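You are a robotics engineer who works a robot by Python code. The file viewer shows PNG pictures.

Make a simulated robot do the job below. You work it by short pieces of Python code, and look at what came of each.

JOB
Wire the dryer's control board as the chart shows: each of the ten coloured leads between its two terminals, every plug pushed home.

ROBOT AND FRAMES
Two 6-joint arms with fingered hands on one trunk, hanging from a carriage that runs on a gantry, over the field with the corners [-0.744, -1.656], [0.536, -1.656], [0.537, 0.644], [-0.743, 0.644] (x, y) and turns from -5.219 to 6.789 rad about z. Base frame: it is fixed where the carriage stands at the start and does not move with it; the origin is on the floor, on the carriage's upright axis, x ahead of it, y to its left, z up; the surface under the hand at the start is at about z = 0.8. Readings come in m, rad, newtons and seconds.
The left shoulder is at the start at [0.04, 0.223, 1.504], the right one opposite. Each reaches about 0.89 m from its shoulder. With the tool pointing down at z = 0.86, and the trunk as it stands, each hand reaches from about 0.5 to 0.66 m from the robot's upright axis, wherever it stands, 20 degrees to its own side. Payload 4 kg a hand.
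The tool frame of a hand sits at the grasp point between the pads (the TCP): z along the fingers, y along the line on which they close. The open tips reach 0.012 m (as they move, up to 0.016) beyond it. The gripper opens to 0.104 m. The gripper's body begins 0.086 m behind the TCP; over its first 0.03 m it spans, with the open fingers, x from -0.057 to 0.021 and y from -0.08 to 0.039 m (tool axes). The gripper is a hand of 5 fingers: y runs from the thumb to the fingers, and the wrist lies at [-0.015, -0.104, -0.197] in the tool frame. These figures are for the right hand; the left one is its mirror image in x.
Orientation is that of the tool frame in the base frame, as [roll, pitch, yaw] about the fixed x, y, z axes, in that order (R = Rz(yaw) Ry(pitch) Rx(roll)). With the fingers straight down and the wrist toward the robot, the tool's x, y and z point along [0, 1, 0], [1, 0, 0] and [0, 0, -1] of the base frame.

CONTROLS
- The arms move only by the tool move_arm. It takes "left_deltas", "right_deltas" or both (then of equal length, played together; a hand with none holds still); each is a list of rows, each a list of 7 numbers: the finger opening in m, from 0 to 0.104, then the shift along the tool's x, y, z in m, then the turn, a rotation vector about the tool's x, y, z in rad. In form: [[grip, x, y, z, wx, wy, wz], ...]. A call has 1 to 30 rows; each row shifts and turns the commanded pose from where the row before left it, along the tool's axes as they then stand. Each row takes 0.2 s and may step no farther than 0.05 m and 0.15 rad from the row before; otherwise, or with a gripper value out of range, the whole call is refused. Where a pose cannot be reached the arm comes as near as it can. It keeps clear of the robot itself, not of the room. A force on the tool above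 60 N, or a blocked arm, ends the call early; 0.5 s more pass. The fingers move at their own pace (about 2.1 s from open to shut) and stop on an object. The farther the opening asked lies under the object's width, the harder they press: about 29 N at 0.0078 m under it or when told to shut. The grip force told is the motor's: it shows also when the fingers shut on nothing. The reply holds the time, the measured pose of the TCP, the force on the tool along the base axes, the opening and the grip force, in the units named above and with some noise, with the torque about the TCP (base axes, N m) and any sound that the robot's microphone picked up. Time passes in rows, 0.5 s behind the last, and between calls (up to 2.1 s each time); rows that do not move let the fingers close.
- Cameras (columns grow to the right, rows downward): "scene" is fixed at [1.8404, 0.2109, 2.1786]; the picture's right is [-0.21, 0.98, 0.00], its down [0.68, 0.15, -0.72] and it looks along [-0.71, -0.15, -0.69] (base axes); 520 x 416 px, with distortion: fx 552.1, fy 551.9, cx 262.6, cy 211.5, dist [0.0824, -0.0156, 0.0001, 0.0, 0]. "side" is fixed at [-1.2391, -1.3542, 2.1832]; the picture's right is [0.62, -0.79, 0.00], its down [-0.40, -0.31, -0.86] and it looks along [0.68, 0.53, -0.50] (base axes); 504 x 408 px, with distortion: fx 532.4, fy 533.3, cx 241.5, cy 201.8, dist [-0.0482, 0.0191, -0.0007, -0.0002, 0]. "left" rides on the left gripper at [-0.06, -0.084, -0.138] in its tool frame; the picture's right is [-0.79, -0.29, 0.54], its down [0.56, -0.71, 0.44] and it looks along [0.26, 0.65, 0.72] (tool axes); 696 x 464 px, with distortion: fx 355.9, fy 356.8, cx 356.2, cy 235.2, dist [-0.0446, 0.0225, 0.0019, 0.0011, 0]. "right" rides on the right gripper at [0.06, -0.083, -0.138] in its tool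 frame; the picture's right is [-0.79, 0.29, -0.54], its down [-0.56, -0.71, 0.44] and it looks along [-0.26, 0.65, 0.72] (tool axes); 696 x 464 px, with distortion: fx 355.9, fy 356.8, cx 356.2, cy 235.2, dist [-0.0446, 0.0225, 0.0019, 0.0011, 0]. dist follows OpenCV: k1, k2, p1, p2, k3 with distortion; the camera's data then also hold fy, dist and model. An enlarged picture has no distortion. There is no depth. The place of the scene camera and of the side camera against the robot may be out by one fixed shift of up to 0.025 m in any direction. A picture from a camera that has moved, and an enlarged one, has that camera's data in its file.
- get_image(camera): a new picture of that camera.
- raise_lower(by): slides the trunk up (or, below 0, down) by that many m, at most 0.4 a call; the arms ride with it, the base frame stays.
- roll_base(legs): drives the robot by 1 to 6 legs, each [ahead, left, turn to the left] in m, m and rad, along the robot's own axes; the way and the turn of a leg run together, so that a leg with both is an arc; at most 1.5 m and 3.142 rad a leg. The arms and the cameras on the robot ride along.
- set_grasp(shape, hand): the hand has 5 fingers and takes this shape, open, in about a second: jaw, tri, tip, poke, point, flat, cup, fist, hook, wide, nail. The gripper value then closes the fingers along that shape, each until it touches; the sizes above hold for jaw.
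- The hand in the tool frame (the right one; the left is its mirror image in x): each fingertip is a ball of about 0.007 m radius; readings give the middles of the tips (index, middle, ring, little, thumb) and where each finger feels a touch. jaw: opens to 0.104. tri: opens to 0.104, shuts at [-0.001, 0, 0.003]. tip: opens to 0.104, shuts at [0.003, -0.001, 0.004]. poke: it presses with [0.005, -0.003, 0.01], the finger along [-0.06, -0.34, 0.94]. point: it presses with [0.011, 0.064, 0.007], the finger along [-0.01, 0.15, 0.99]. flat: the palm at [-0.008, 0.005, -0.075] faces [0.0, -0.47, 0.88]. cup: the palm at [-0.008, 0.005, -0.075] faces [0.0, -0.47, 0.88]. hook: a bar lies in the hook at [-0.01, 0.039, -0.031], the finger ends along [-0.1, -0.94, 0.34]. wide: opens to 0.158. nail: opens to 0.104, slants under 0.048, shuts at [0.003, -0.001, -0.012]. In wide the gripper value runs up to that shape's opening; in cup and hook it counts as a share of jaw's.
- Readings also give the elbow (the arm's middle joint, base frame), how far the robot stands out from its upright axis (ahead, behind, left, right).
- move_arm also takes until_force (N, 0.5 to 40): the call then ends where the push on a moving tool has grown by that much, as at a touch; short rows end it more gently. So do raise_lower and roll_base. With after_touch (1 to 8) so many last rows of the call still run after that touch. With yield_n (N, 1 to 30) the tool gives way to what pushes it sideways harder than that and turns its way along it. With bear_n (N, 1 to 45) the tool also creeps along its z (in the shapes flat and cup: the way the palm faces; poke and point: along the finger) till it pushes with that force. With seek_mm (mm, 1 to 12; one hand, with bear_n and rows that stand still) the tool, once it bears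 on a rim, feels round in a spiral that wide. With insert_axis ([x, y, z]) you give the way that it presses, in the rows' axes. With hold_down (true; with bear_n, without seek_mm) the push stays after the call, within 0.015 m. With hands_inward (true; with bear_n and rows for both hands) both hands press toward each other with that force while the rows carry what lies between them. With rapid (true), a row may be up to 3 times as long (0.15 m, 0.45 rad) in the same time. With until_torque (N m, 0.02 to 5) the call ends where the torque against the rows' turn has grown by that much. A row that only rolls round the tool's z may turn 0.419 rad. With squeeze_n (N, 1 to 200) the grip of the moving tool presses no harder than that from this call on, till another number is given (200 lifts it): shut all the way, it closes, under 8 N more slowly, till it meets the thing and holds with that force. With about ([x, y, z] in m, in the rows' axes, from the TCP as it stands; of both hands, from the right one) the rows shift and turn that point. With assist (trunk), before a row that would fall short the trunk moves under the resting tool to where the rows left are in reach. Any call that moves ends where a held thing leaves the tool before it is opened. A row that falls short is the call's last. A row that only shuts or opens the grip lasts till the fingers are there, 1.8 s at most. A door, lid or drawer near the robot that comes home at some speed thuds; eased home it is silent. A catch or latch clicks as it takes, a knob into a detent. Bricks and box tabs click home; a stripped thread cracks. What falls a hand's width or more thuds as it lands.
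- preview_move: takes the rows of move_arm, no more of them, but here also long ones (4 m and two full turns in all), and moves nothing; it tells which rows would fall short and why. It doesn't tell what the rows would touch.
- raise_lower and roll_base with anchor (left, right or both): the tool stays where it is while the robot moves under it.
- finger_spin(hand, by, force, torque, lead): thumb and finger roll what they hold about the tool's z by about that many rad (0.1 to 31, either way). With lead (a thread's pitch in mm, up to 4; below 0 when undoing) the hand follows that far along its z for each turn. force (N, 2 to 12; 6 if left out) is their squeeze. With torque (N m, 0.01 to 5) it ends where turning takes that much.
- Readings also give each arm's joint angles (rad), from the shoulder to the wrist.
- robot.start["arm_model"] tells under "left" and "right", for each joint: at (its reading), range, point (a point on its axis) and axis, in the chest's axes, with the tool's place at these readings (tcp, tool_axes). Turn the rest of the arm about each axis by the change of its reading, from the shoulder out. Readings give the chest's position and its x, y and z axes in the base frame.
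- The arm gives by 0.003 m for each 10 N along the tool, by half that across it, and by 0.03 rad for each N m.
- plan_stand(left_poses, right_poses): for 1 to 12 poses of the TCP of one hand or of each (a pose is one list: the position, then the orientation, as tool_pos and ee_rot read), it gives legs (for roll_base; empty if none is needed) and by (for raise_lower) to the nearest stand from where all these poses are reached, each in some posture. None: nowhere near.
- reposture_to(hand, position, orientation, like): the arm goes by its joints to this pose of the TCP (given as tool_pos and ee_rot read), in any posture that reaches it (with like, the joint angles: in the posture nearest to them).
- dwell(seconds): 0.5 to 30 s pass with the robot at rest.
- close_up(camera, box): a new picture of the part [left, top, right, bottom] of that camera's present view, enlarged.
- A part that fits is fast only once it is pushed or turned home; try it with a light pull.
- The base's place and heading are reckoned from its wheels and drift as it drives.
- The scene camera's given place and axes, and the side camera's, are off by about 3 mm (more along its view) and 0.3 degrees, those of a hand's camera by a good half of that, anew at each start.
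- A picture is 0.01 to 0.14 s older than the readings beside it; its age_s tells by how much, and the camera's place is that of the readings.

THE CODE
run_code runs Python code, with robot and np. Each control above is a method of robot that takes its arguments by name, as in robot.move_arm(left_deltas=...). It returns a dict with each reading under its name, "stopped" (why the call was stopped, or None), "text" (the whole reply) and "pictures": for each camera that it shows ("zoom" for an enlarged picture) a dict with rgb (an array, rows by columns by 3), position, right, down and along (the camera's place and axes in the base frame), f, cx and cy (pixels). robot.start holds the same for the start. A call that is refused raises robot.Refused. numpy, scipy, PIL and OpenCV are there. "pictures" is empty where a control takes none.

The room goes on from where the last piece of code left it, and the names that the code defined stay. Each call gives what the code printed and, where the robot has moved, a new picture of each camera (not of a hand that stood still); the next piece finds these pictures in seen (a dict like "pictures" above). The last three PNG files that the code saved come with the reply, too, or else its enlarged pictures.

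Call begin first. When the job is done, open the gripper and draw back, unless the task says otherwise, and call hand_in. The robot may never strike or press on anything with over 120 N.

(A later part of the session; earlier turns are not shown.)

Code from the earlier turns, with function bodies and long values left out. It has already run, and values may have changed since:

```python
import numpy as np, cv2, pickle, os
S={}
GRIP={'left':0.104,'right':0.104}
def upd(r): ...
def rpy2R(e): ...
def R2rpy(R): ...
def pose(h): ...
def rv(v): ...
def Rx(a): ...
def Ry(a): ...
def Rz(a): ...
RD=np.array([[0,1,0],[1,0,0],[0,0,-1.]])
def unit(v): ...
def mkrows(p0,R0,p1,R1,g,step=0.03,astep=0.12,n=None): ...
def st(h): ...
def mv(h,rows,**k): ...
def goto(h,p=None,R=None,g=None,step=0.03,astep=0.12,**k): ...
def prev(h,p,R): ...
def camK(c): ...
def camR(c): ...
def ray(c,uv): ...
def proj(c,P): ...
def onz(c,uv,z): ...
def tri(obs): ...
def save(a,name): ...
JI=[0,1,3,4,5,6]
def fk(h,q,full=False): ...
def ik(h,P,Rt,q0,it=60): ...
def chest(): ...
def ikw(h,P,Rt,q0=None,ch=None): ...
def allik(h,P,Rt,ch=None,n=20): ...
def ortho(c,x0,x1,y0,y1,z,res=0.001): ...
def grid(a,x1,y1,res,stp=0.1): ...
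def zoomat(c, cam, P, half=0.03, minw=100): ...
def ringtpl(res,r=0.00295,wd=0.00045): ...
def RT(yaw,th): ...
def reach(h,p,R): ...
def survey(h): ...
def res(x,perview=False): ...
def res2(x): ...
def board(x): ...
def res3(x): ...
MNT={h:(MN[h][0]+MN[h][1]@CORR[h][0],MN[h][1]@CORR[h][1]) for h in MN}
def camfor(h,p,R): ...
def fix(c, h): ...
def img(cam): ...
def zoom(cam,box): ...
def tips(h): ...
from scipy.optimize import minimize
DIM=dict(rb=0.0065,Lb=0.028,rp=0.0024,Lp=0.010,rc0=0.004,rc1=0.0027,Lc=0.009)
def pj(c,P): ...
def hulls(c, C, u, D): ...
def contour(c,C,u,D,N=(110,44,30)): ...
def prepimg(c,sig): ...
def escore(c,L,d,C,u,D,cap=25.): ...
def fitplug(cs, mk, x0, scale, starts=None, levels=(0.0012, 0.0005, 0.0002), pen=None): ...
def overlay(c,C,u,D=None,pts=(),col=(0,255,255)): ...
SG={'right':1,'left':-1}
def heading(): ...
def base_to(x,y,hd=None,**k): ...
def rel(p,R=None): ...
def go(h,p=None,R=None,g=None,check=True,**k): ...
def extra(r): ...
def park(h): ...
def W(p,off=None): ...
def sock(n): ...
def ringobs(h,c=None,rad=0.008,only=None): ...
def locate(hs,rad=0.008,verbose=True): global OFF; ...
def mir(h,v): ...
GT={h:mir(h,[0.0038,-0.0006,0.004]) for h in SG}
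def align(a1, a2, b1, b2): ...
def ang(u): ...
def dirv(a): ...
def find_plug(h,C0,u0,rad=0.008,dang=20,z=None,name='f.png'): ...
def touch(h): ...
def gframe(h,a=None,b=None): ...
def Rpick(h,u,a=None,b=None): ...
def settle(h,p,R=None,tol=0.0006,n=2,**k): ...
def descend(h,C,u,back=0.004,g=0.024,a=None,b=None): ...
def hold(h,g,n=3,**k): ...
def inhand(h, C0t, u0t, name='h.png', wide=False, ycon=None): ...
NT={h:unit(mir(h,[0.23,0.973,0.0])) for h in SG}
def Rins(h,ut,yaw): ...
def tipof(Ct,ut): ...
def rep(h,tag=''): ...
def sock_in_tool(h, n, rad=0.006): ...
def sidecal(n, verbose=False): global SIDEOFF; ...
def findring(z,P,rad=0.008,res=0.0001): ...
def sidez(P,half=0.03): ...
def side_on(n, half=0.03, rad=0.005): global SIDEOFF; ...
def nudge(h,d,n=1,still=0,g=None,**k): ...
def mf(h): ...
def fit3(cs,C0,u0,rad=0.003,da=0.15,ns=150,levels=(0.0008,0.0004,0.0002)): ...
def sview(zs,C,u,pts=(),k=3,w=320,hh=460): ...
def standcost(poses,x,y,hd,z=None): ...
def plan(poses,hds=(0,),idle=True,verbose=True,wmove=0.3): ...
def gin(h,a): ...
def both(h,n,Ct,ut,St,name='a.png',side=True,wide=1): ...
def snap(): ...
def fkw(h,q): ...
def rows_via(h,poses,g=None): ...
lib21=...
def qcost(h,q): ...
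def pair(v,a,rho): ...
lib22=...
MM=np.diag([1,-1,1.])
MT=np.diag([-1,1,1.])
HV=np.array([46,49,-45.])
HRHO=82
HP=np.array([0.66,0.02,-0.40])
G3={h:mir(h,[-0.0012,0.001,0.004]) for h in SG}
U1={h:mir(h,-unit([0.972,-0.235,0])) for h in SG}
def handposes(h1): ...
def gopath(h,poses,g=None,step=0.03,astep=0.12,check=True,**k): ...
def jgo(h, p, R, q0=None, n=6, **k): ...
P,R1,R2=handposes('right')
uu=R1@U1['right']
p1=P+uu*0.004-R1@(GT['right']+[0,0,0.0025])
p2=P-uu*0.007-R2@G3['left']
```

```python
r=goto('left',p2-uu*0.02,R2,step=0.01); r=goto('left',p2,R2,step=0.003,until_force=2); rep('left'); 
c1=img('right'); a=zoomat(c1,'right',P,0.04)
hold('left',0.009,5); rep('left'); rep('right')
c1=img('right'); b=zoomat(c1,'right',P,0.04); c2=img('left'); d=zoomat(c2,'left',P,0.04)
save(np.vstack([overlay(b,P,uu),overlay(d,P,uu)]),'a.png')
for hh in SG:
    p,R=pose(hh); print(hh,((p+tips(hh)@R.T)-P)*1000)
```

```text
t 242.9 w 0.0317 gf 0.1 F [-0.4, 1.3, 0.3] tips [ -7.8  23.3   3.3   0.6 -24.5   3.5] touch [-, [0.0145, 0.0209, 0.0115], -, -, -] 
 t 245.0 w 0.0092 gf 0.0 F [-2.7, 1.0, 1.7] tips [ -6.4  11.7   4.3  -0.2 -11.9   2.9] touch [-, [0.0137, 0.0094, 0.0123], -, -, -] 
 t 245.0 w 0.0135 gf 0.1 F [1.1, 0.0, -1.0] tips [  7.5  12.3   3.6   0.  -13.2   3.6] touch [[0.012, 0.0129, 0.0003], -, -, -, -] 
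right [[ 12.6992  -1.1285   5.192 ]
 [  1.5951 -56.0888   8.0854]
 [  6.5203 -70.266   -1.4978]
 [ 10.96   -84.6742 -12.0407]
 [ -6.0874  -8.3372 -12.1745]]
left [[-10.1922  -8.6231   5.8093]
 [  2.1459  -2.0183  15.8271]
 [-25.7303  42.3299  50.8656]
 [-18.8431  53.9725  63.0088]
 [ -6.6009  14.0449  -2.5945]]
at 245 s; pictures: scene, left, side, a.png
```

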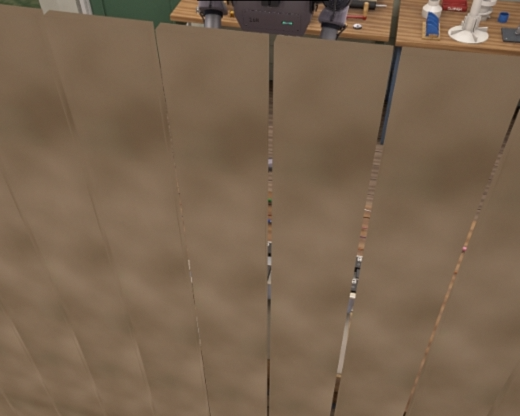

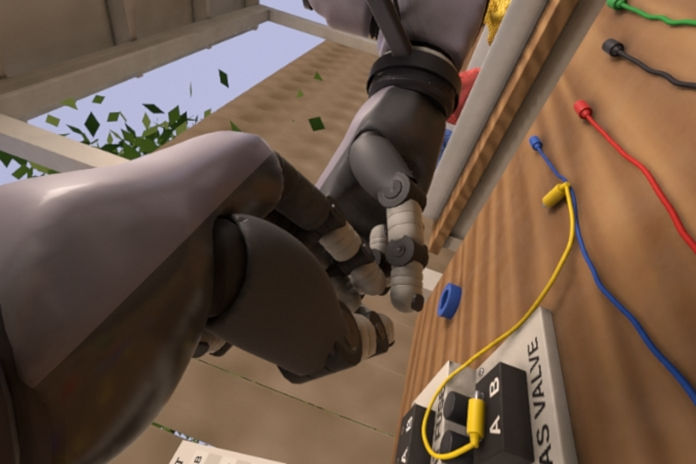

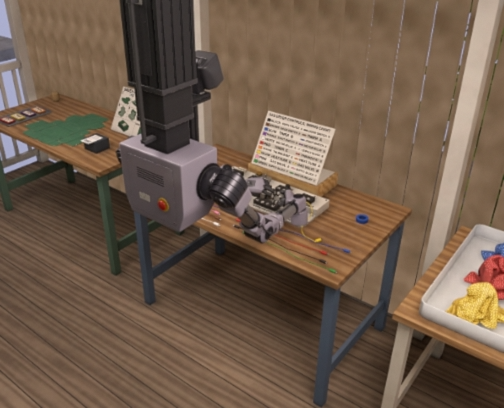

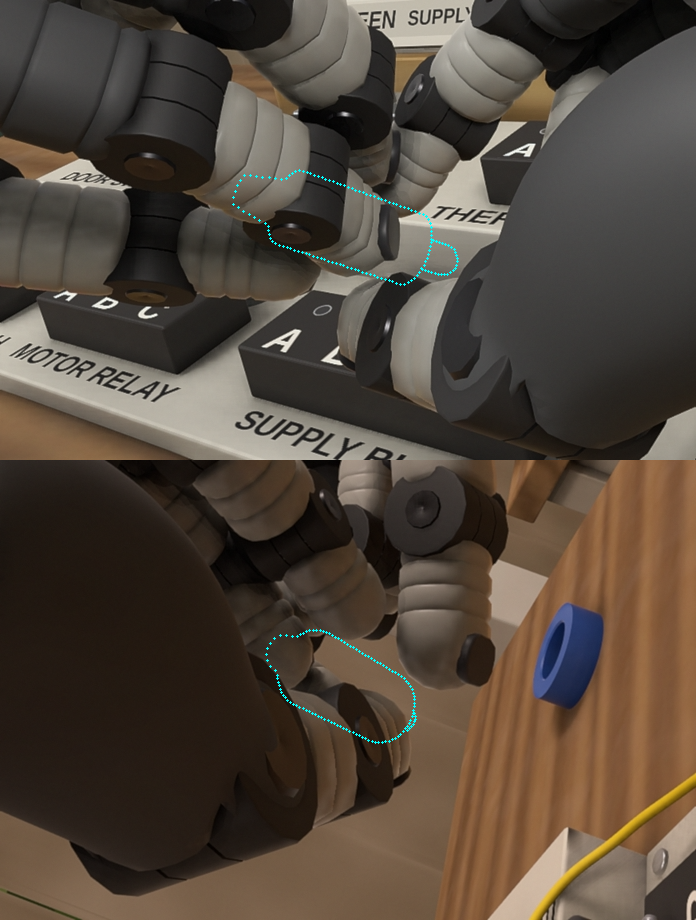

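```python
hold('left',0.03,3); goto('left',p2-uu*0.02,R2,step=0.005)
hold('right',0.008,3)
for rho,ds in [(97,0.014),(97,0.012)]:
    HRHO=rho; P,R1,R2=handposes('right')
    p,R=pose('right'); T=tips('right'); mid=p+R@((T[0]+T[4])/2+[0,0,0.0025])
    p2=mid-uu*ds-R2@G3['left']
    goto('left',p2-uu*0.015,R2,g=0.03); r=goto('left',p2,R2,step=0.003,until_force=2); settle('left',p2,R2); rep('left'); 
    hold('left',0.007,5); rep('left'); print(S['left_joint angles'])
    X={}
    for hh in SG:
        p,R=pose(hh); X[hh]=((p+tips(hh)@R.T)-P)*1000
    print(np.linalg.norm(X['left'][[0,1,4]][:,None]-X['right'][[0,4]][None],axis=2).round(1))
    hold('left',0.03,4)
goto('left',p2-uu*0.08,R2,step=0.01)
```

```text
t 252.7 w 0.0291 gf 0.1 F [-0.2, 0.8, 2.1] tips [ -7.2  22.2   4.9   0.4 -22.9   3.2] touch [[-0.012, 0.0245, 0.0115], -, -, -, -] 
 t 254.8 w 0.0068 gf 0.0 F [-0.1, 1.2, 2.2] tips [ -6.2   9.2   4.    0.  -11.2   3.1] touch [[-0.0104, 0.0106, 0.0122], [0.0134, 0.0081, 0.0131], -, -, -] 
[0.499, -0.096, 0.0, 1.306, 1.087, -1.204, -1.983]
[[24.5 17.6]
 [17.1 27.7]
 [23.3 26.3]]
 t 260.3 w 0.0311 gf 0.1 F [-1.6, 2.1, 3.6] tips [ -7.5  22.1   3.8  -0.4 -23.1   2.9] touch [[-0.0108, 0.0227, 0.011], -, -, -, -] 
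 t 262.4 w 0.0067 gf 0.1 F [-1.1, 1.0, 4.4] tips [ -5.5  10.9   4.7   0.  -11.7   3.1] touch [[-0.0106, 0.0126, 0.0121], -, -, -, -] 
[0.499, -0.098, 0.0, 1.302, 1.094, -1.204, -1.988]
[[23.9 16.2]
 [17.  26.4]
 [21.6 24.2]]
at 268 s; pictures: scene, right, left, side
```

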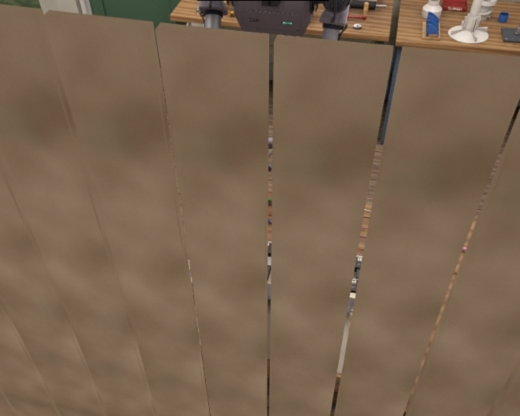

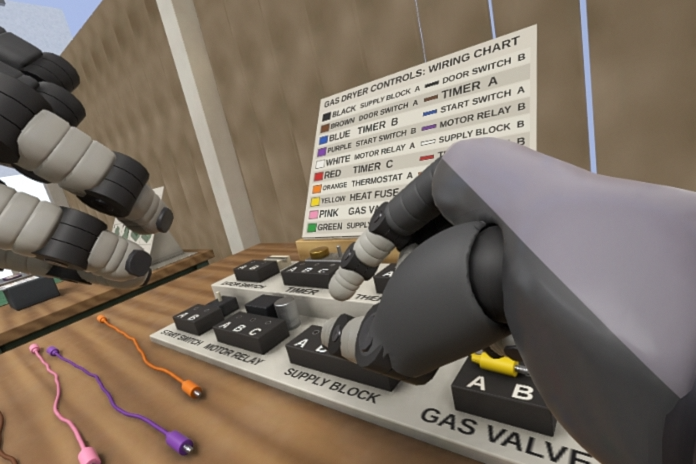

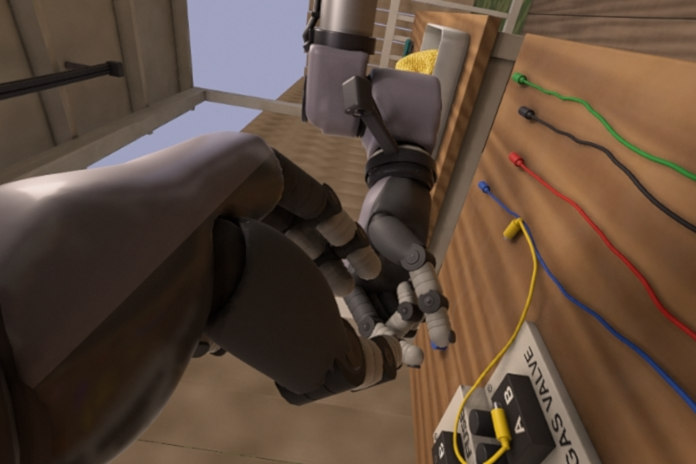

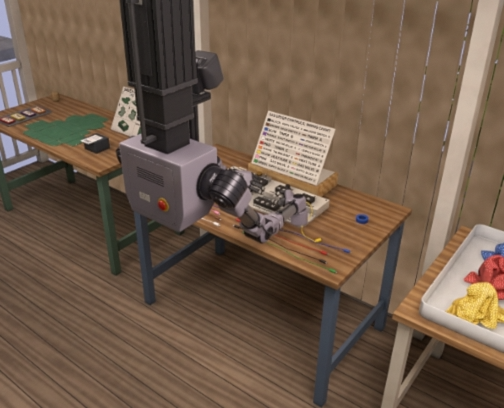

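```python
lib23=r'''
HU=unit([0.60,-0.52,-0.61]); HN=unit([0.79,0.287,0.532]); HP=np.array([0.64,0.012,-0.40])
def handframe(h1):
    c,C=chest(); M=MM if h1=='left' else np.eye(3)
    return c+C@M@HP,C@M@HU,C@M@HN
def Rback(h,u,a=12,b=2):
    ut,dt=gframe(h,a,b); return align(-ut,dt,u,[0,0,-1])
def park(h):
    s=SG[h]; jgo(h,*rel([0.46,-s*0.33,-0.29],RT(s*20,s*25)))
'''
open('lib23.py','w').write(lib23); exec(lib23)
park('left')
C0=np.array([0.645,-0.178,0.8433]); u0=dirv(-90); Rp=Rback('right',u0)
stand=plan([('right',C0+[0,0,0.005],Rp)],hds=(0,))
jgo('right',*rel([0.55,-0.28,-0.37],Rp),g=0.021)
base_to(*stand)
go('right',C0+[-0.02,-0.04,0.09],Rp)
locate(['right'])
C,u,s=find_plug('right',C0,u0,rad=0.01,z=sock('GasB')[2]+0.0065)
c=img('right'); zi=zoomat(c,'right',C0+[0.02,0,0.02],0.07); zs=side_on('GasB'); save(np.hstack([zi['rgb'][:408],zs['rgb']]),'b.png')
```

```text
stand [0.05  0.068 0.1   0.   ]
    q [ 0.26  0.05  1.44  0.07 -1.06  0.32]
locate 4 OFF mm/mrad [-0.5662  0.081  -0.3651  1.3993] rms 0.05
plug [ 0.6429 -0.1762  0.8429] ang -95.0 score 0.63
at 279 s; pictures: scene, right, left, side, f.png, b.png
```

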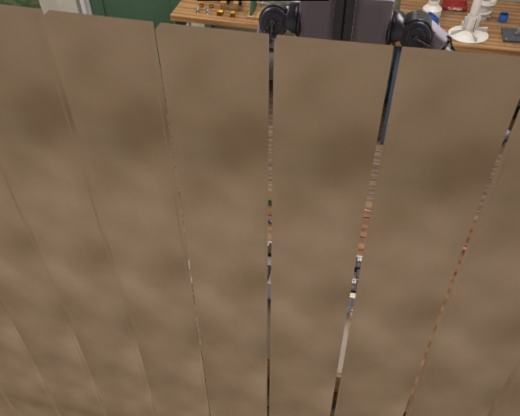

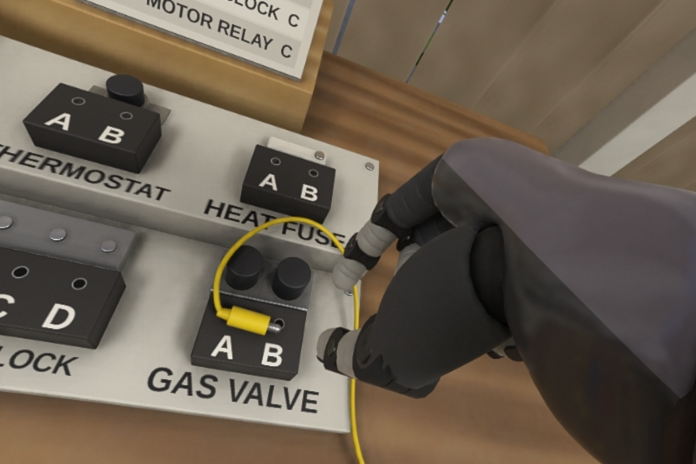

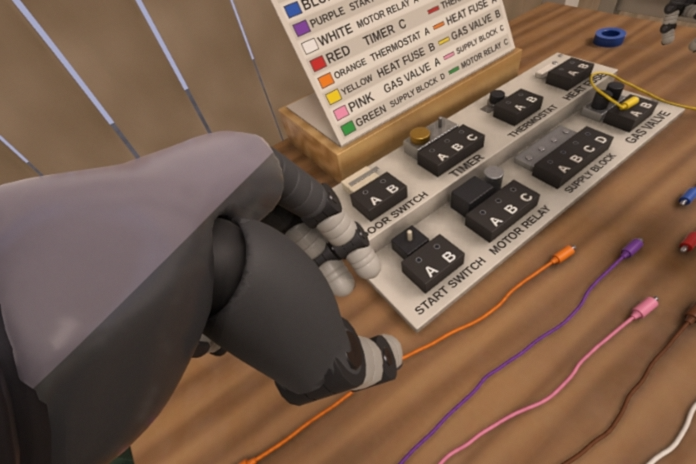

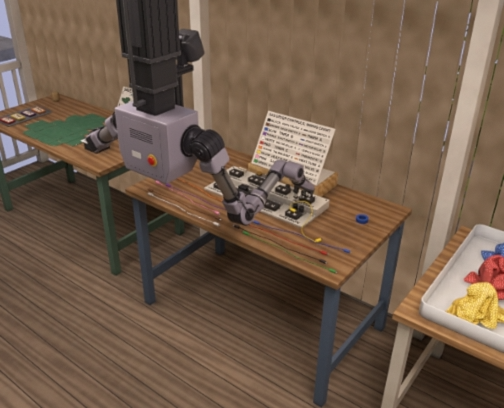

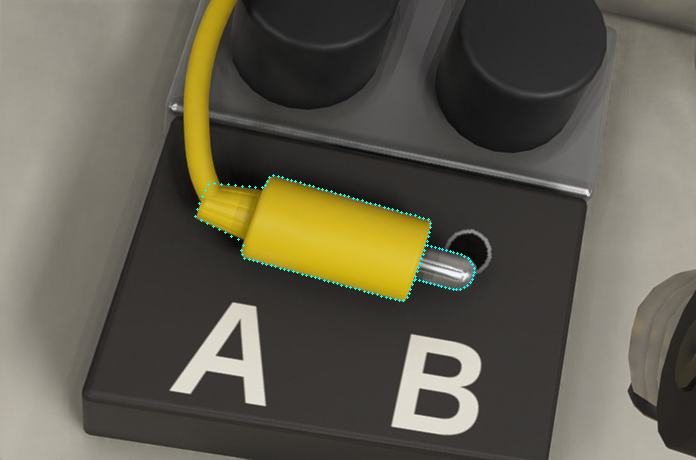

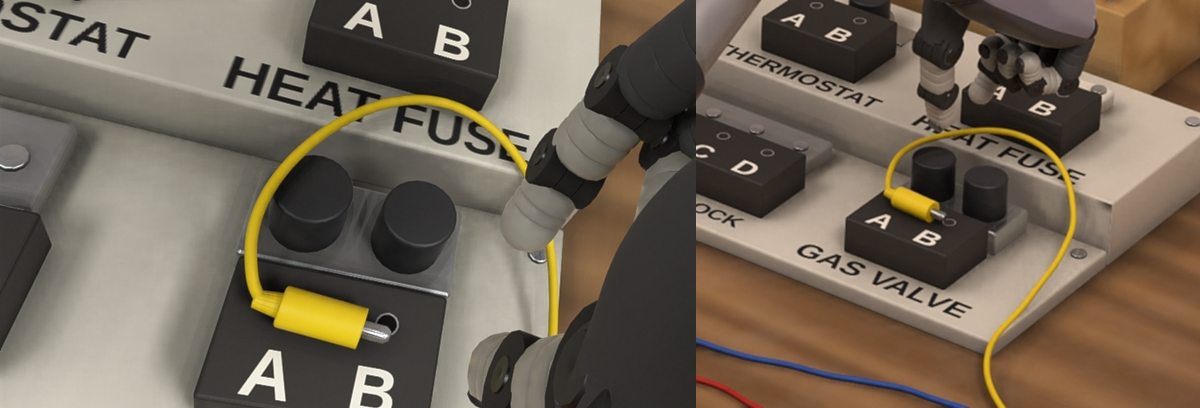

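```python
lib24=r'''
def pick(h,C,u,fwd=0.0062,g=0.022,a=12,b=2,sq=5,lift=0.03,R=None):
    if R is None: R=Rback(h,u,a,b)
    P=C+u*fwd-R@GT[h]
    go(h,P+[0,0,0.03],R,g=g); goto(h,P+[0,0,0.012],R); settle(h,P+[0,0,0.012],R,n=3)
    r=goto(h,P+[0,0,-0.002],R,step=0.0012,until_force=2.0)
    p,Rm=pose(h); print('down: off',((p-P)*1000).round(1),'touch',touch(h),'stop',bool(r['stopped']))
    if (p-P)[2]>0.006: raise RuntimeError('stopped high')
    nudge(h,[0,0,-0.0005])
    r=hold(h,0.0,4,squeeze_n=sq); rep(h,'shut')
    p,R=pose(h); Ct,ut=R.T@(C-p),R.T@u
    r=nudge(h,[0,0,lift],n=int(lift/0.006)+1); rep(h,'lift')
    if r['stopped']: raise RuntimeError(r['stopped'])
    return Ct,ut
'''
open('lib24.py','w').write(lib24); exec(lib24)
Ct,ut=pick('right',C,u,g=0.021); print(Ct*1000,ut)
Ct,ut,s=inhand('right',Ct,ut,'a.png',wide=True)
zs=side_on('GasB'); save(zs['rgb'],'b.png')
```

```text
down: off [-0.8 -1.6  1.1] touch [[0.006, 0.0294, -0.0034], -, -, -, -] stop True
shut t 287.0 w 0.004 gf 5.3 F [-0.5, 1.1, 3.6] tips [  5.9   9.8   5.4  -0.8 -12.3   3.3] touch [[0.0055, 0.005, 0.0056], -, -, -, [-0.001, -0.0078, 0.0069]] 
lift t 288.6 w 0.002 gf 4.8 F [-0.2, 0.9, 0.6] tips [  5.9   9.8   5.4  -1.9 -11.7   4.3] touch [[0.0046, 0.0062, 0.0062], -, -, -, [0.0003, -0.006, 0.0062]] 
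[10.9278 -2.2123  6.7158] [-0.9441  0.2575 -0.2058]
inhand C [ 8.3308 -2.5739  7.9472] u [-0.9087  0.4047 -0.1024] tilt -6.4 pinch back -6.7, axis off n 1.2, across 2.4 score 0.38
at 289 s; pictures: scene, right, side, a.png, b.png
```

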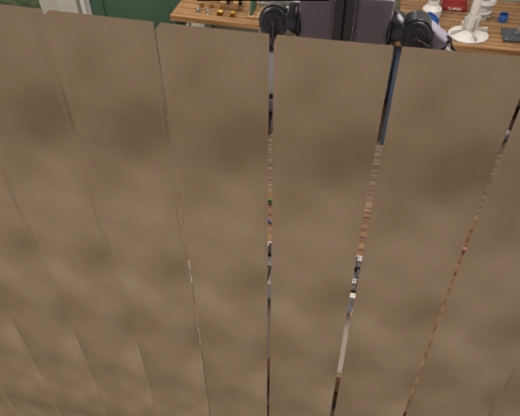

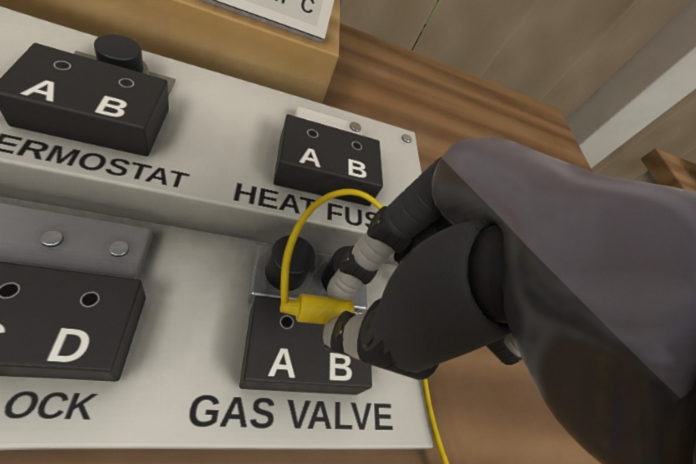

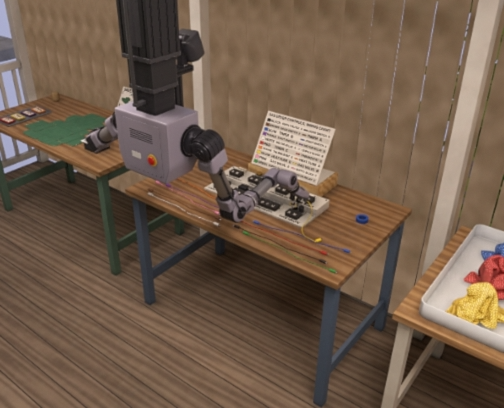

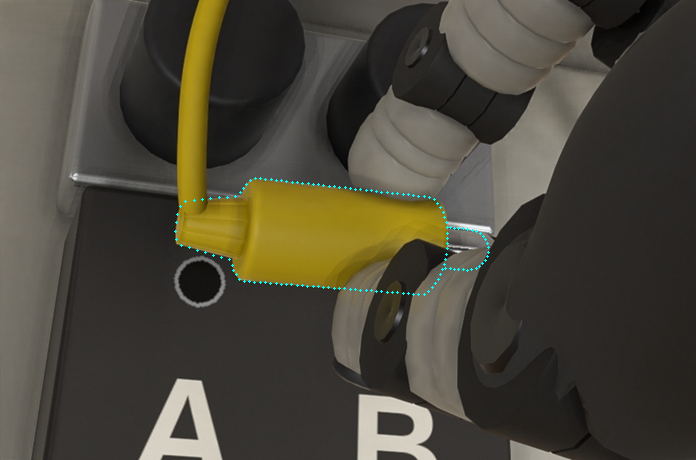

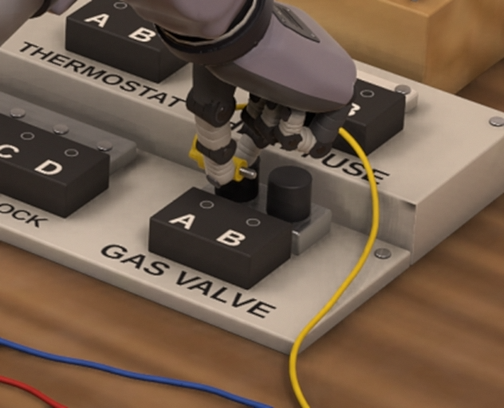

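```python
h='right'; h2='left'
p,R=pose(h); go(h,[0.53,-0.16,0.94],step=0.015); rep(h)
r=base_to(-0.12,-0.16,anchor='right'); extra(r); rep(h); print(chest()[0])
P,uh,nh=handframe(h); R1=align(ut,NT[h],uh,nh); p1=P-R1@Ct
print(ikw(h,p1,R1))
go(h,p1,R1,step=0.015,astep=0.07); rep(h)
Ct,ut,s=inhand(h,Ct,ut,'a.png',wide=True)
def R2for(h2,u,n): return align([0,0,1],mir(h2,[-1,0,0]),u,n)
p,R=pose(h); C,u=p+R@Ct,R@ut; T=tips(h); n=R@unit(T[0]-T[4])
R2=R2for(h2,u,n); p2=C-u*0.008-R2@G3[h2]
print(ikw(h2,p2,R2,[0.1,0.3,0,1.5,0,-1,0]))
jgo(h2,p2-u*0.06,R2,g=0.03)
z1=zoomat(img(h),h,C,0.035); z2=zoomat(img(h2),h2,C,0.035)
save(np.vstack([overlay(z1,C,u),overlay(z2,C,u)]),'b.png')
```

```text
t 291.6 w 0.0035 gf 5.2 F [-0.5, -0.1, -0.8] tips [  5.9   9.8   5.4   0.3 -12.4   3.1] touch [[0.0057, 0.0047, 0.0057], -, -, -, [0.0018, -0.0067, 0.005]] 
   | right_touch: [[0.005, 0.0048, 0.0056], -, -, -, [0.0006, -0.0056, 0.0046]]
   | cut short: leg 1
 t 293.8 w 0.0035 gf 4.7 F [-0.1, -0.4, -1.1] tips [  5.9   9.8   5.4   0.3 -12.4   3.1] touch [[0.005, 0.0048, 0.0056], -, -, -, [0.0006, -0.0056, 0.0046]] 
[0.0291 0.0543 1.3544]
(array([ 0.4554, -0.143 ,  0.    ,  1.2419,  0.9747, -0.9003, -0.129 ]), True)
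 t 298.1 w 0.0035 gf 4.9 F [-0.1, 0.2, 0.1] tips [  5.9   9.8   5.4   0.3 -12.4   3.1] touch [[0.0043, 0.0056, 0.0064], -, -, -, [0.0006, -0.0071, 0.0059]] 
inhand C [ 8.4546 -2.5426  8.3201] u [-0.9254  0.3665 -0.0965] tilt -6.0 pinch back -5.8, axis off n 1.2, across 3.4 score 0.38
(array([ 0.4478, -0.0599,  0.    ,  1.3138,  1.274 , -1.1364, -1.7686]), True)
at 303 s; pictures: scene, right, left, side, a.png, b.png
```

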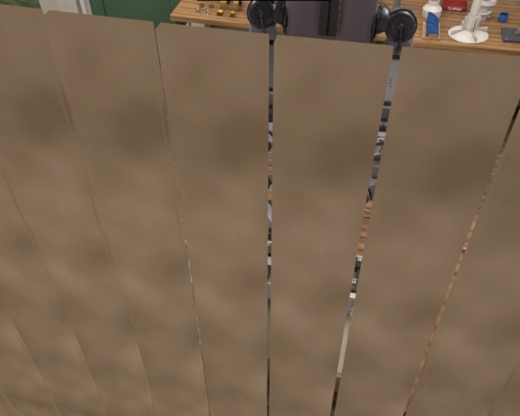

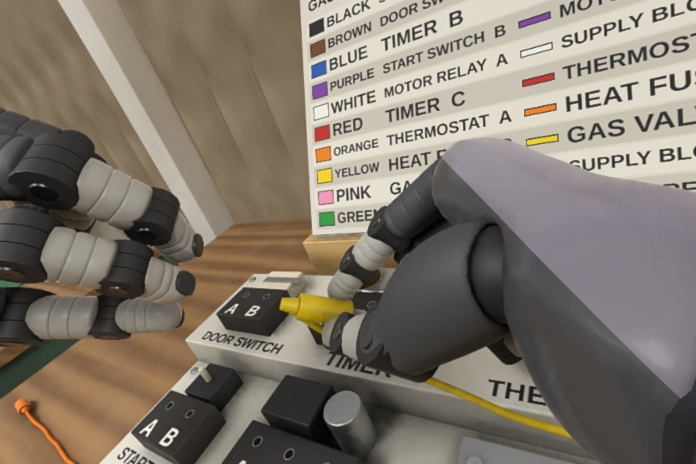

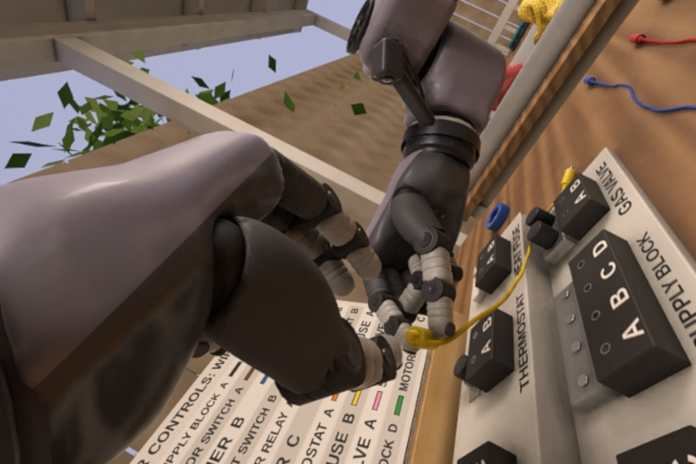

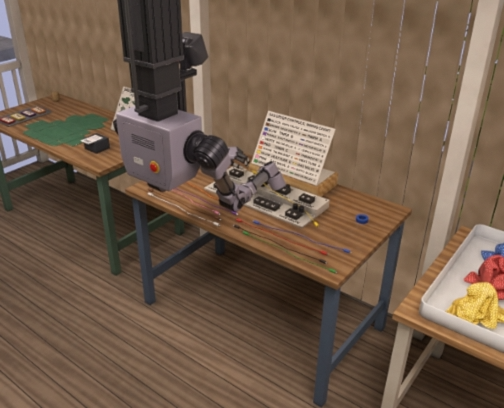

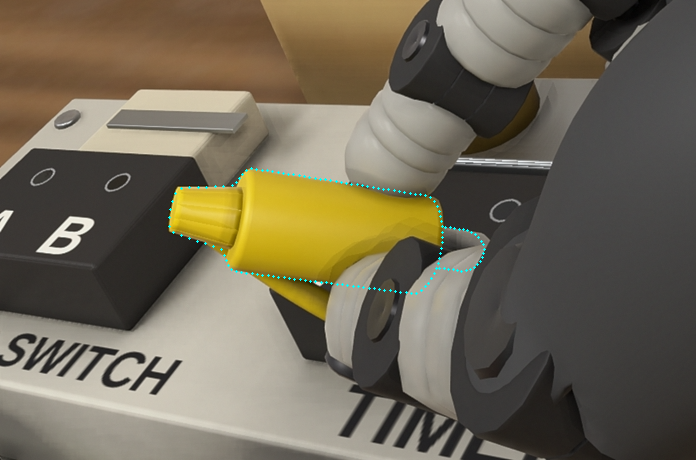

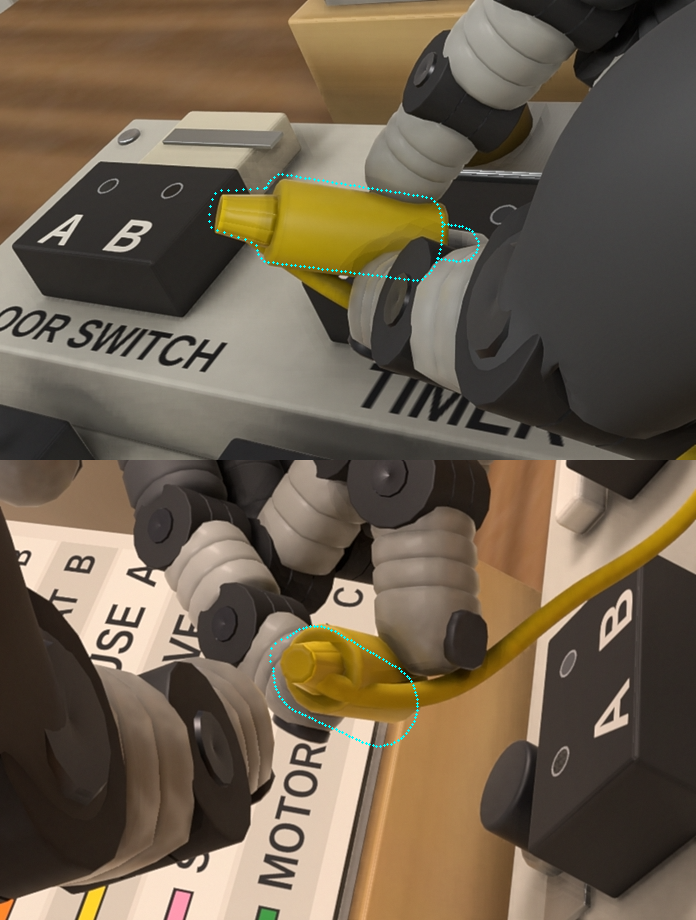

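```python
lib25=r'''
def base_to(x,y,hd=None,**k):
    c,C=chest(); d=C.T@np.array([x-c[0],y-c[1],0]); legs=[]
    if np.hypot(*d[:2])>0.004: legs.append([float(d[0]),float(d[1]),0.])
    if hd is not None and abs(hd-heading())>0.7: legs.append([0.,0.,float(np.radians(hd-heading()))])
    if legs:
        r=upd(robot.roll_base(legs=legs,**k))
        c=chest()[0]
        if r['stopped'] or np.hypot(c[0]-x,c[1]-y)>0.03:
            extra(r); raise RuntimeError('base stopped short at %s: %s'%(c,r['stopped']))
        return r
def sidepic(P,half=0.25,name='s.png',k=1.5):
    z=sidez(np.array(P,float),half); a=cv2.resize(z['rgb'],None,fx=k,fy=k,interpolation=cv2.INTER_CUBIC)
    if name: save(a,name)
    return z
'''
open('lib25.py','w').write(lib25); exec(lib25)
c=chest()[0]; base_to(c[0]-0.12,c[1]-0.06); c=chest()[0]; base_to(c[0]-0.06,c[1]-0.27); rep(h)
p,R=pose(h); C,u=p+R@Ct,R@ut; print(C)
z1=zoomat(img(h),h,C,0.035); z2=zoomat(img(h2),h2,C,0.035)
C,u,s=fit3([z1,z2],C,u,rad=0.003,da=0.15,ns=300); print(R.T@(C-p)*1000,R.T@u,s)
save(np.vstack([overlay(z1,C,u),overlay(z2,C,u)]),'b.png'); sidepic([0.58,-0.25,0.85],0.2)
```

```text
t 307.0 w 0.0035 gf 4.7 F [0.0, 0.5, -0.3] tips [  5.9   9.8   5.4   0.3 -12.4   3.1] touch [[0.0049, 0.0052, 0.0061], -, -, -, [0.001, -0.0062, 0.0044]] 
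[ 0.49   -0.261   0.9532]
[ 7.5404 -2.1386  8.3486] [-0.9189  0.314  -0.2387] 0.37805992364883423
at 307 s; pictures: scene, right, left, side, b.png, s.png
```

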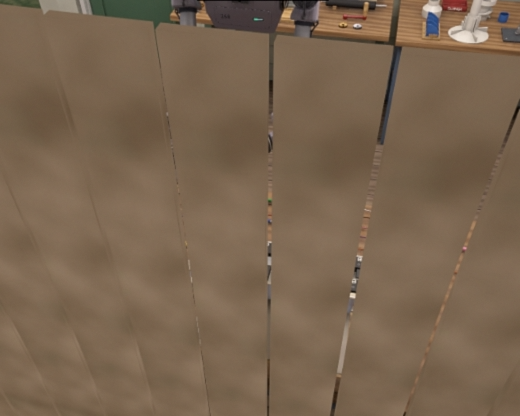

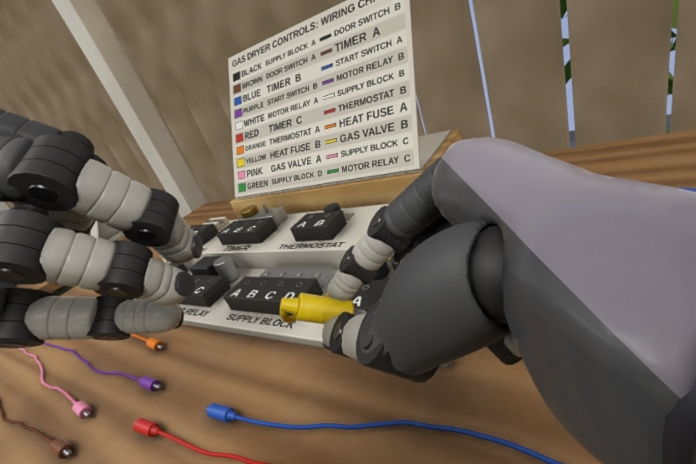

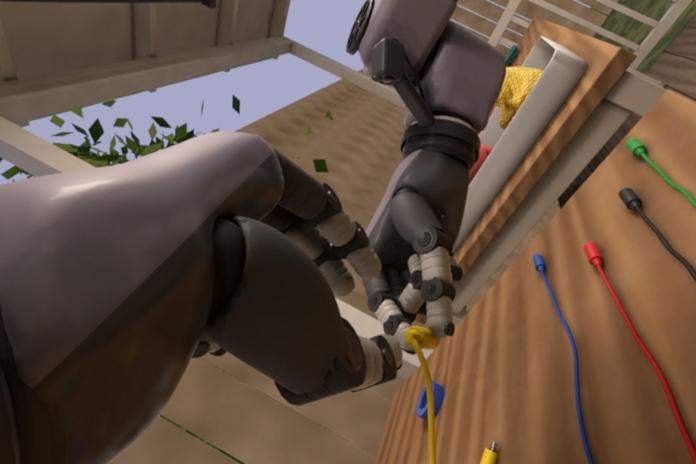

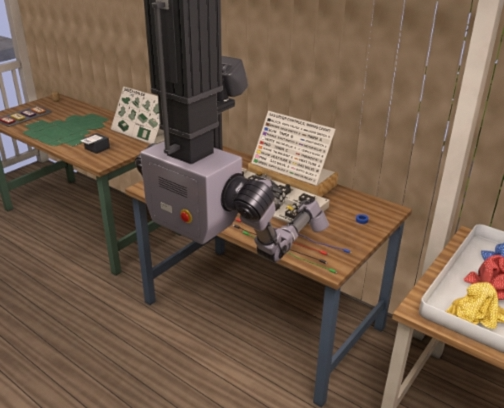

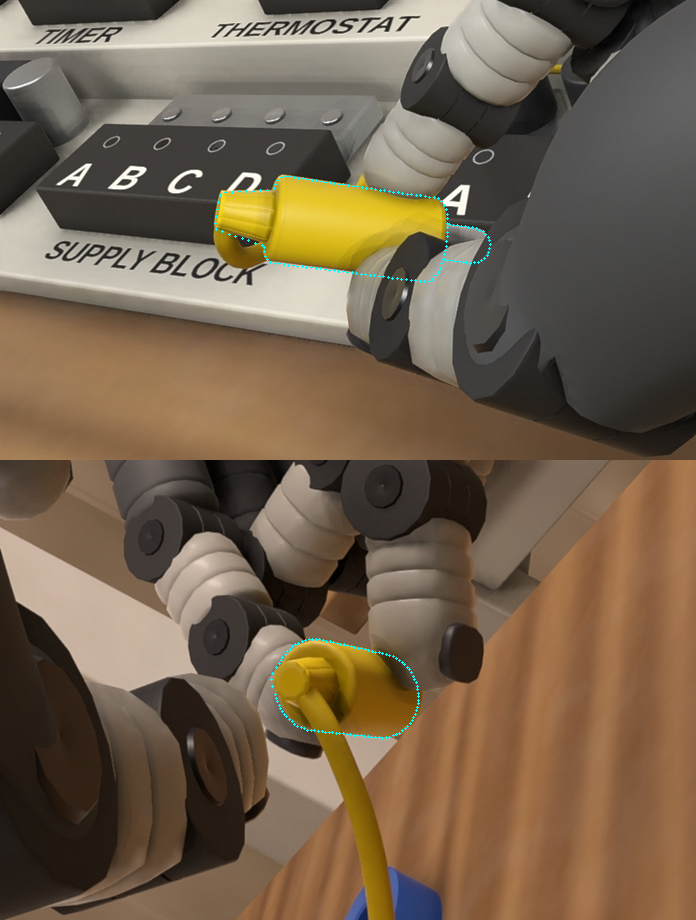

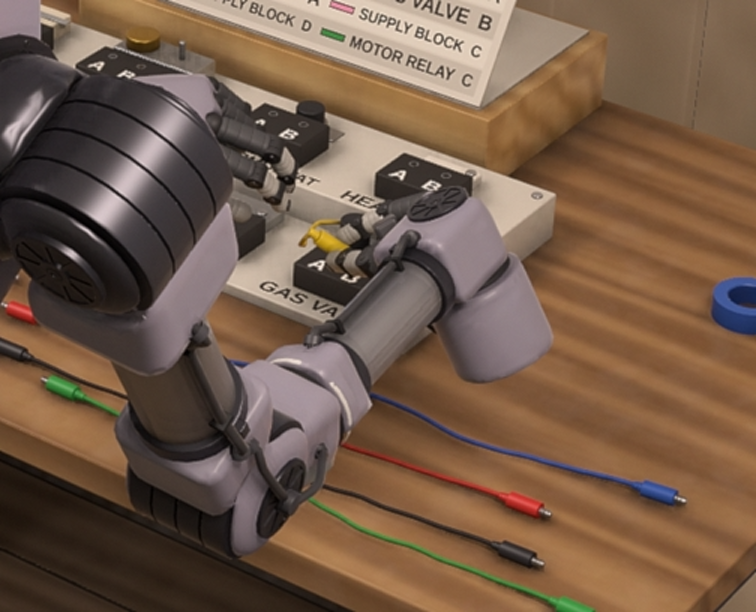

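```python
lib26=r'''
def stereo(h,h2,Ct,ut,rad=0.002,da=0.1,ns=120,name='b.png',half=0.035):
    # plug held by h, seen by both hand cameras; h's own camera is taken as rigid on its tool
    p,R=pose(h); C,u=p+R@Ct,R@ut
    z1=zoomat(img(h),h,C,half); Rc=R@MNT[h][1]; z1.update(position=p+R@MNT[h][0],right=Rc[:,0],down=Rc[:,1],along=Rc[:,2])
    z2=zoomat(img(h2),h2,C,half); o2=np.array(z2['position']); R2=camR(z2)
    u0=unit(u); a=unit(np.cross(u0,[0.3,0.5,0.81])); b=np.cross(u0,a)
    e=unit(np.cross(C-z1['position'],C-o2))     # the one shift of camera 2 that the two views can tell
    def mk(x):
        z2['position']=o2+e*x[5]; return C+x[:3],unit(u0+a*x[3]+b*x[4]),DIM
    rs=np.random.RandomState(1); starts=[np.zeros(6)]+[np.r_[rs.uniform(-rad,rad,3),rs.uniform(-da,da,2),rs.uniform(-0.0015,0.0015)] for i in range(ns)]
    x,s=fitplug([z1,z2],mk,np.zeros(6),[.001,.001,.001,.05,.05,.001],starts,levels=(0.0007,0.0004,0.0002),pen=lambda x:0.002*(x[5]/0.001)**2)
    C,u,_=mk(x)
    print('stereo Ct',(R.T@(C-p)*1000).round(1),'ut',(R.T@u).round(3),'cam2 shift %.1f score %.2f'%(x[5]*1000,s))
    if name: save(np.hstack([overlay(z1,C,u)[30:430,120:580],overlay(z2,C,u)[30:430,120:580]]),name)
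    return R.T@(C-p),R.T@u,C-e*x[5],u
'''
open('lib26.py','w').write(lib26); exec(lib26)
Ct,ut=R.T@(C-p),R.T@u
T=tips(h); n=R@unit(T[0]-T[4]); R2=R2for(h2,u,n); p2=C-u*0.0085-R2@G3[h2]
go(h2,p2-u*0.025,R2,g=0.026,step=0.01)
Ct,ut,C,u=stereo(h,h2,Ct,ut,name='a.png')
R2=R2for(h2,u,n); p2=C-u*0.0085-R2@G3[h2]
goto(h2,p2-u*0.008,R2,step=0.004); settle(h2,p2-u*0.008,R2,n=3)
r=goto(h2,p2,R2,step=0.002,until_force=1.5); rep(h2,'in'); rep(h); print(R2.T@(pose(h2)[0]-p2)*1000)
r=hold(h2,0.0,4,squeeze_n=8); rep(h2,'shut'); rep(h)
z1=zoomat(img(h),h,C,0.035); z2=zoomat(img(h2),h2,C,0.035)
save(np.hstack([overlay(z1,C,u)[30:430,120:580],overlay(z2,C,u)[30:430,120:580]]),'b.png')
```

```text
stereo Ct [ 8.4 -2.6  8.2] ut [-0.922  0.312 -0.228] cam2 shift 0.1 score 0.40
in t 312.0 w 0.0255 gf 0.0 F [-0.5, -0.6, 0.5] tips [ -7.1  20.9   3.9   0.6 -20.9   2.9] touch None 
 t 312.0 w 0.0026 gf 5.1 F [1.2, -0.6, 0.4] tips [  5.9   9.8   5.4  -0.7 -10.6   3.8] touch [[0.0036, 0.0046, 0.0067], -, -, -, [0.0013, -0.0064, 0.0059]] 
[-0.8459  0.5207  0.4867]
shut t 314.3 w 0.0001 gf 7.3 F [-0.5, 0.2, 1.4] tips [ -6.1   4.5   4.9   1.3 -13.8   4. ] touch [[-0.0022, 0.0029, 0.005], [0.007, 0.0028, 0.0051], -, -, [0.0017, -0.0082, 0.0037]] 
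 t 314.3 w 0.0027 gf 5.1 F [2.2, 0.2, -1.2] tips [  5.9   9.8   5.4  -1.  -11.6   2.8] touch [[0.0038, 0.0055, 0.0058], -, -, -, [0.0011, -0.0056, 0.0046]]
at 314 s; pictures: scene, left, side, a.png, b.png
```

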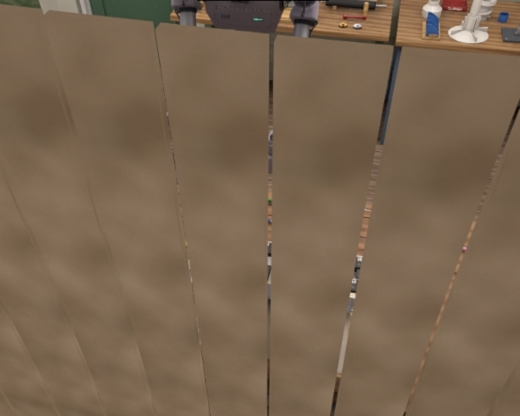

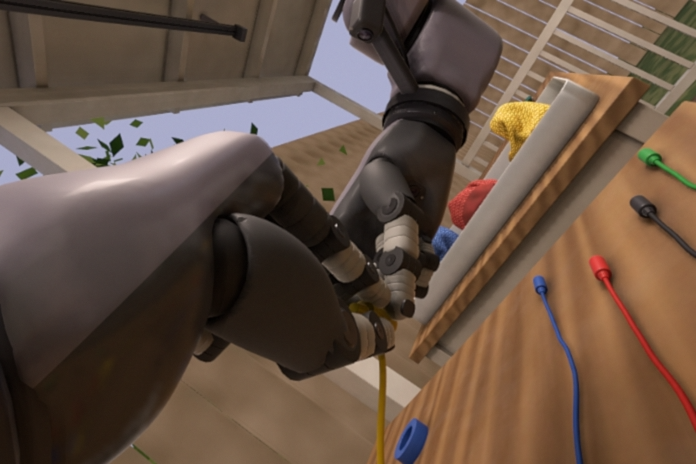

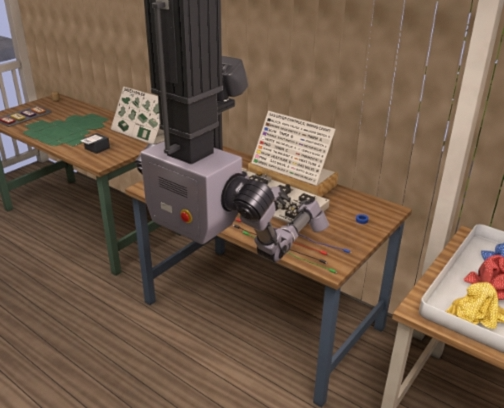

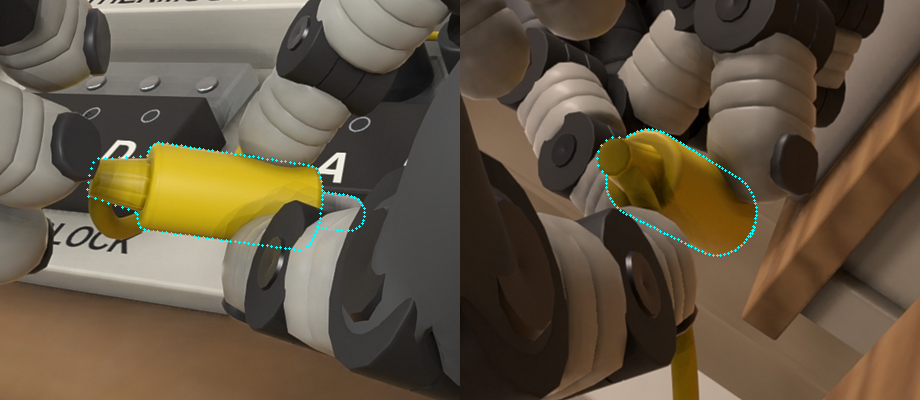

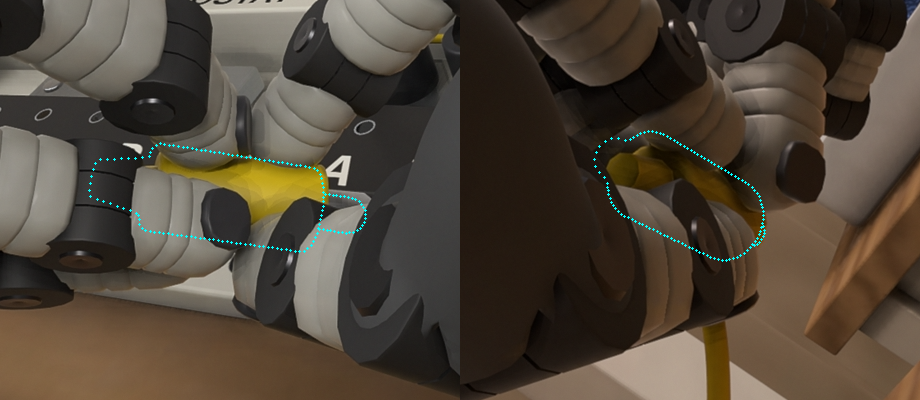

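```python
def rep3(h,tag=''):
    print(tag,'t',S['time_s'],'w',S[h+'_gripper_width'],'gf',S[h+'_grasp_force'],'F',S[h+'_wrist_force'],'tips',(tips(h)[[0,1,4]].ravel()*1000).round(1),'touch',touch(h),(S['stopped'] or '')[:90])
hold(h,0.028,4); rep3(h2,'released')
p,R=pose(h); goto(h,p+u*0.012-R[:,2]*0.01,step=0.005); p,R=pose(h); goto(h,p+u*0.02-R[:,2]*0.05,step=0.015); rep3(h2,'clear')
p,R=pose(h2); C2t,u2t=R.T@(C-p),R.T@u
C2t,u2t,_,_=stereo(h2,h,C2t,u2t,rad=0.003,da=0.2,ns=250,name='a.png')
for sq in (14,22,200):
    r=hold(h2,0.0,4,squeeze_n=sq); rep3(h2,'sq %d'%sq)
    if r['stopped']: break
C2t,u2t,_,_=stereo(h2,h,C2t,u2t,rad=0.003,da=0.2,ns=250,name='b.png')
```

```text
released t 316.5 w 0.0001 gf 7.8 F [-0.3, -0.2, -0.4] tips [ -4.9   4.8   5.2  10.2   6.8   4.3   1.8 -13.9   3.8] touch [[-0.002, 0.0006, 0.0051], [0.0065, 0.0034, 0.005], -, -, [0.0027, -0.0092, 0.0037]] 
clear t 319.1 w 0.0001 gf 8.0 F [0.1, 0.7, -0.3] tips [ -6.1   4.5   4.   10.2   6.8   4.3   1.8 -13.9   3.8] touch [[-0.0024, 0.0016, 0.0051], [0.0075, 0.0027, 0.0055], -, -, [0.0023, -0.0096, 0.0037]] 
stereo Ct [ 3.5 -0.8 14. ] ut [0.062 0.071 0.996] cam2 shift 0.2 score 0.33
sq 14 t 319.9 w 0.0001 gf 13.7 F [0.2, 0.2, -0.1] tips [ -5.8   2.5   4.4  10.2   6.8   4.3   3.5 -13.9   3.3] touch [[-0.0017, 0.0006, 0.0039], [0.0065, 0.003, 0.0049], -, -, [0.0033, -0.009, 0.0039]] 
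sq 22 t 321.0 w 0.0001 gf 15.5 F [0.5, 0.0, -0.1] tips [ -5.9   1.3   3.9   9.3   7.2   5.7   4.1 -12.9   3.9] touch [[-0.0011, 0.0002, 0.0048], [0.0076, 0.0027, 0.0057], -, -, [0.0037, -0.0088, 0.0037]] 
sq 200 t 321.8 w 0.0001 gf 20.1 F [0.2, -0.3, -0.1] tips [-4.5 -6.9  1.   9.8 11.1  7.4  5.  -9.5  2.4] touch [-, [0.0083, 0.0074, 0.0061], -, -, [0.0028, -0.0052, 0.0034]] 
stereo Ct [ 3.8  0.3 14.3] ut [-0.155 -0.082  0.984] cam2 shift 0.6 score 0.34
at 322 s; pictures: scene, right, side, a.png, b.png
```

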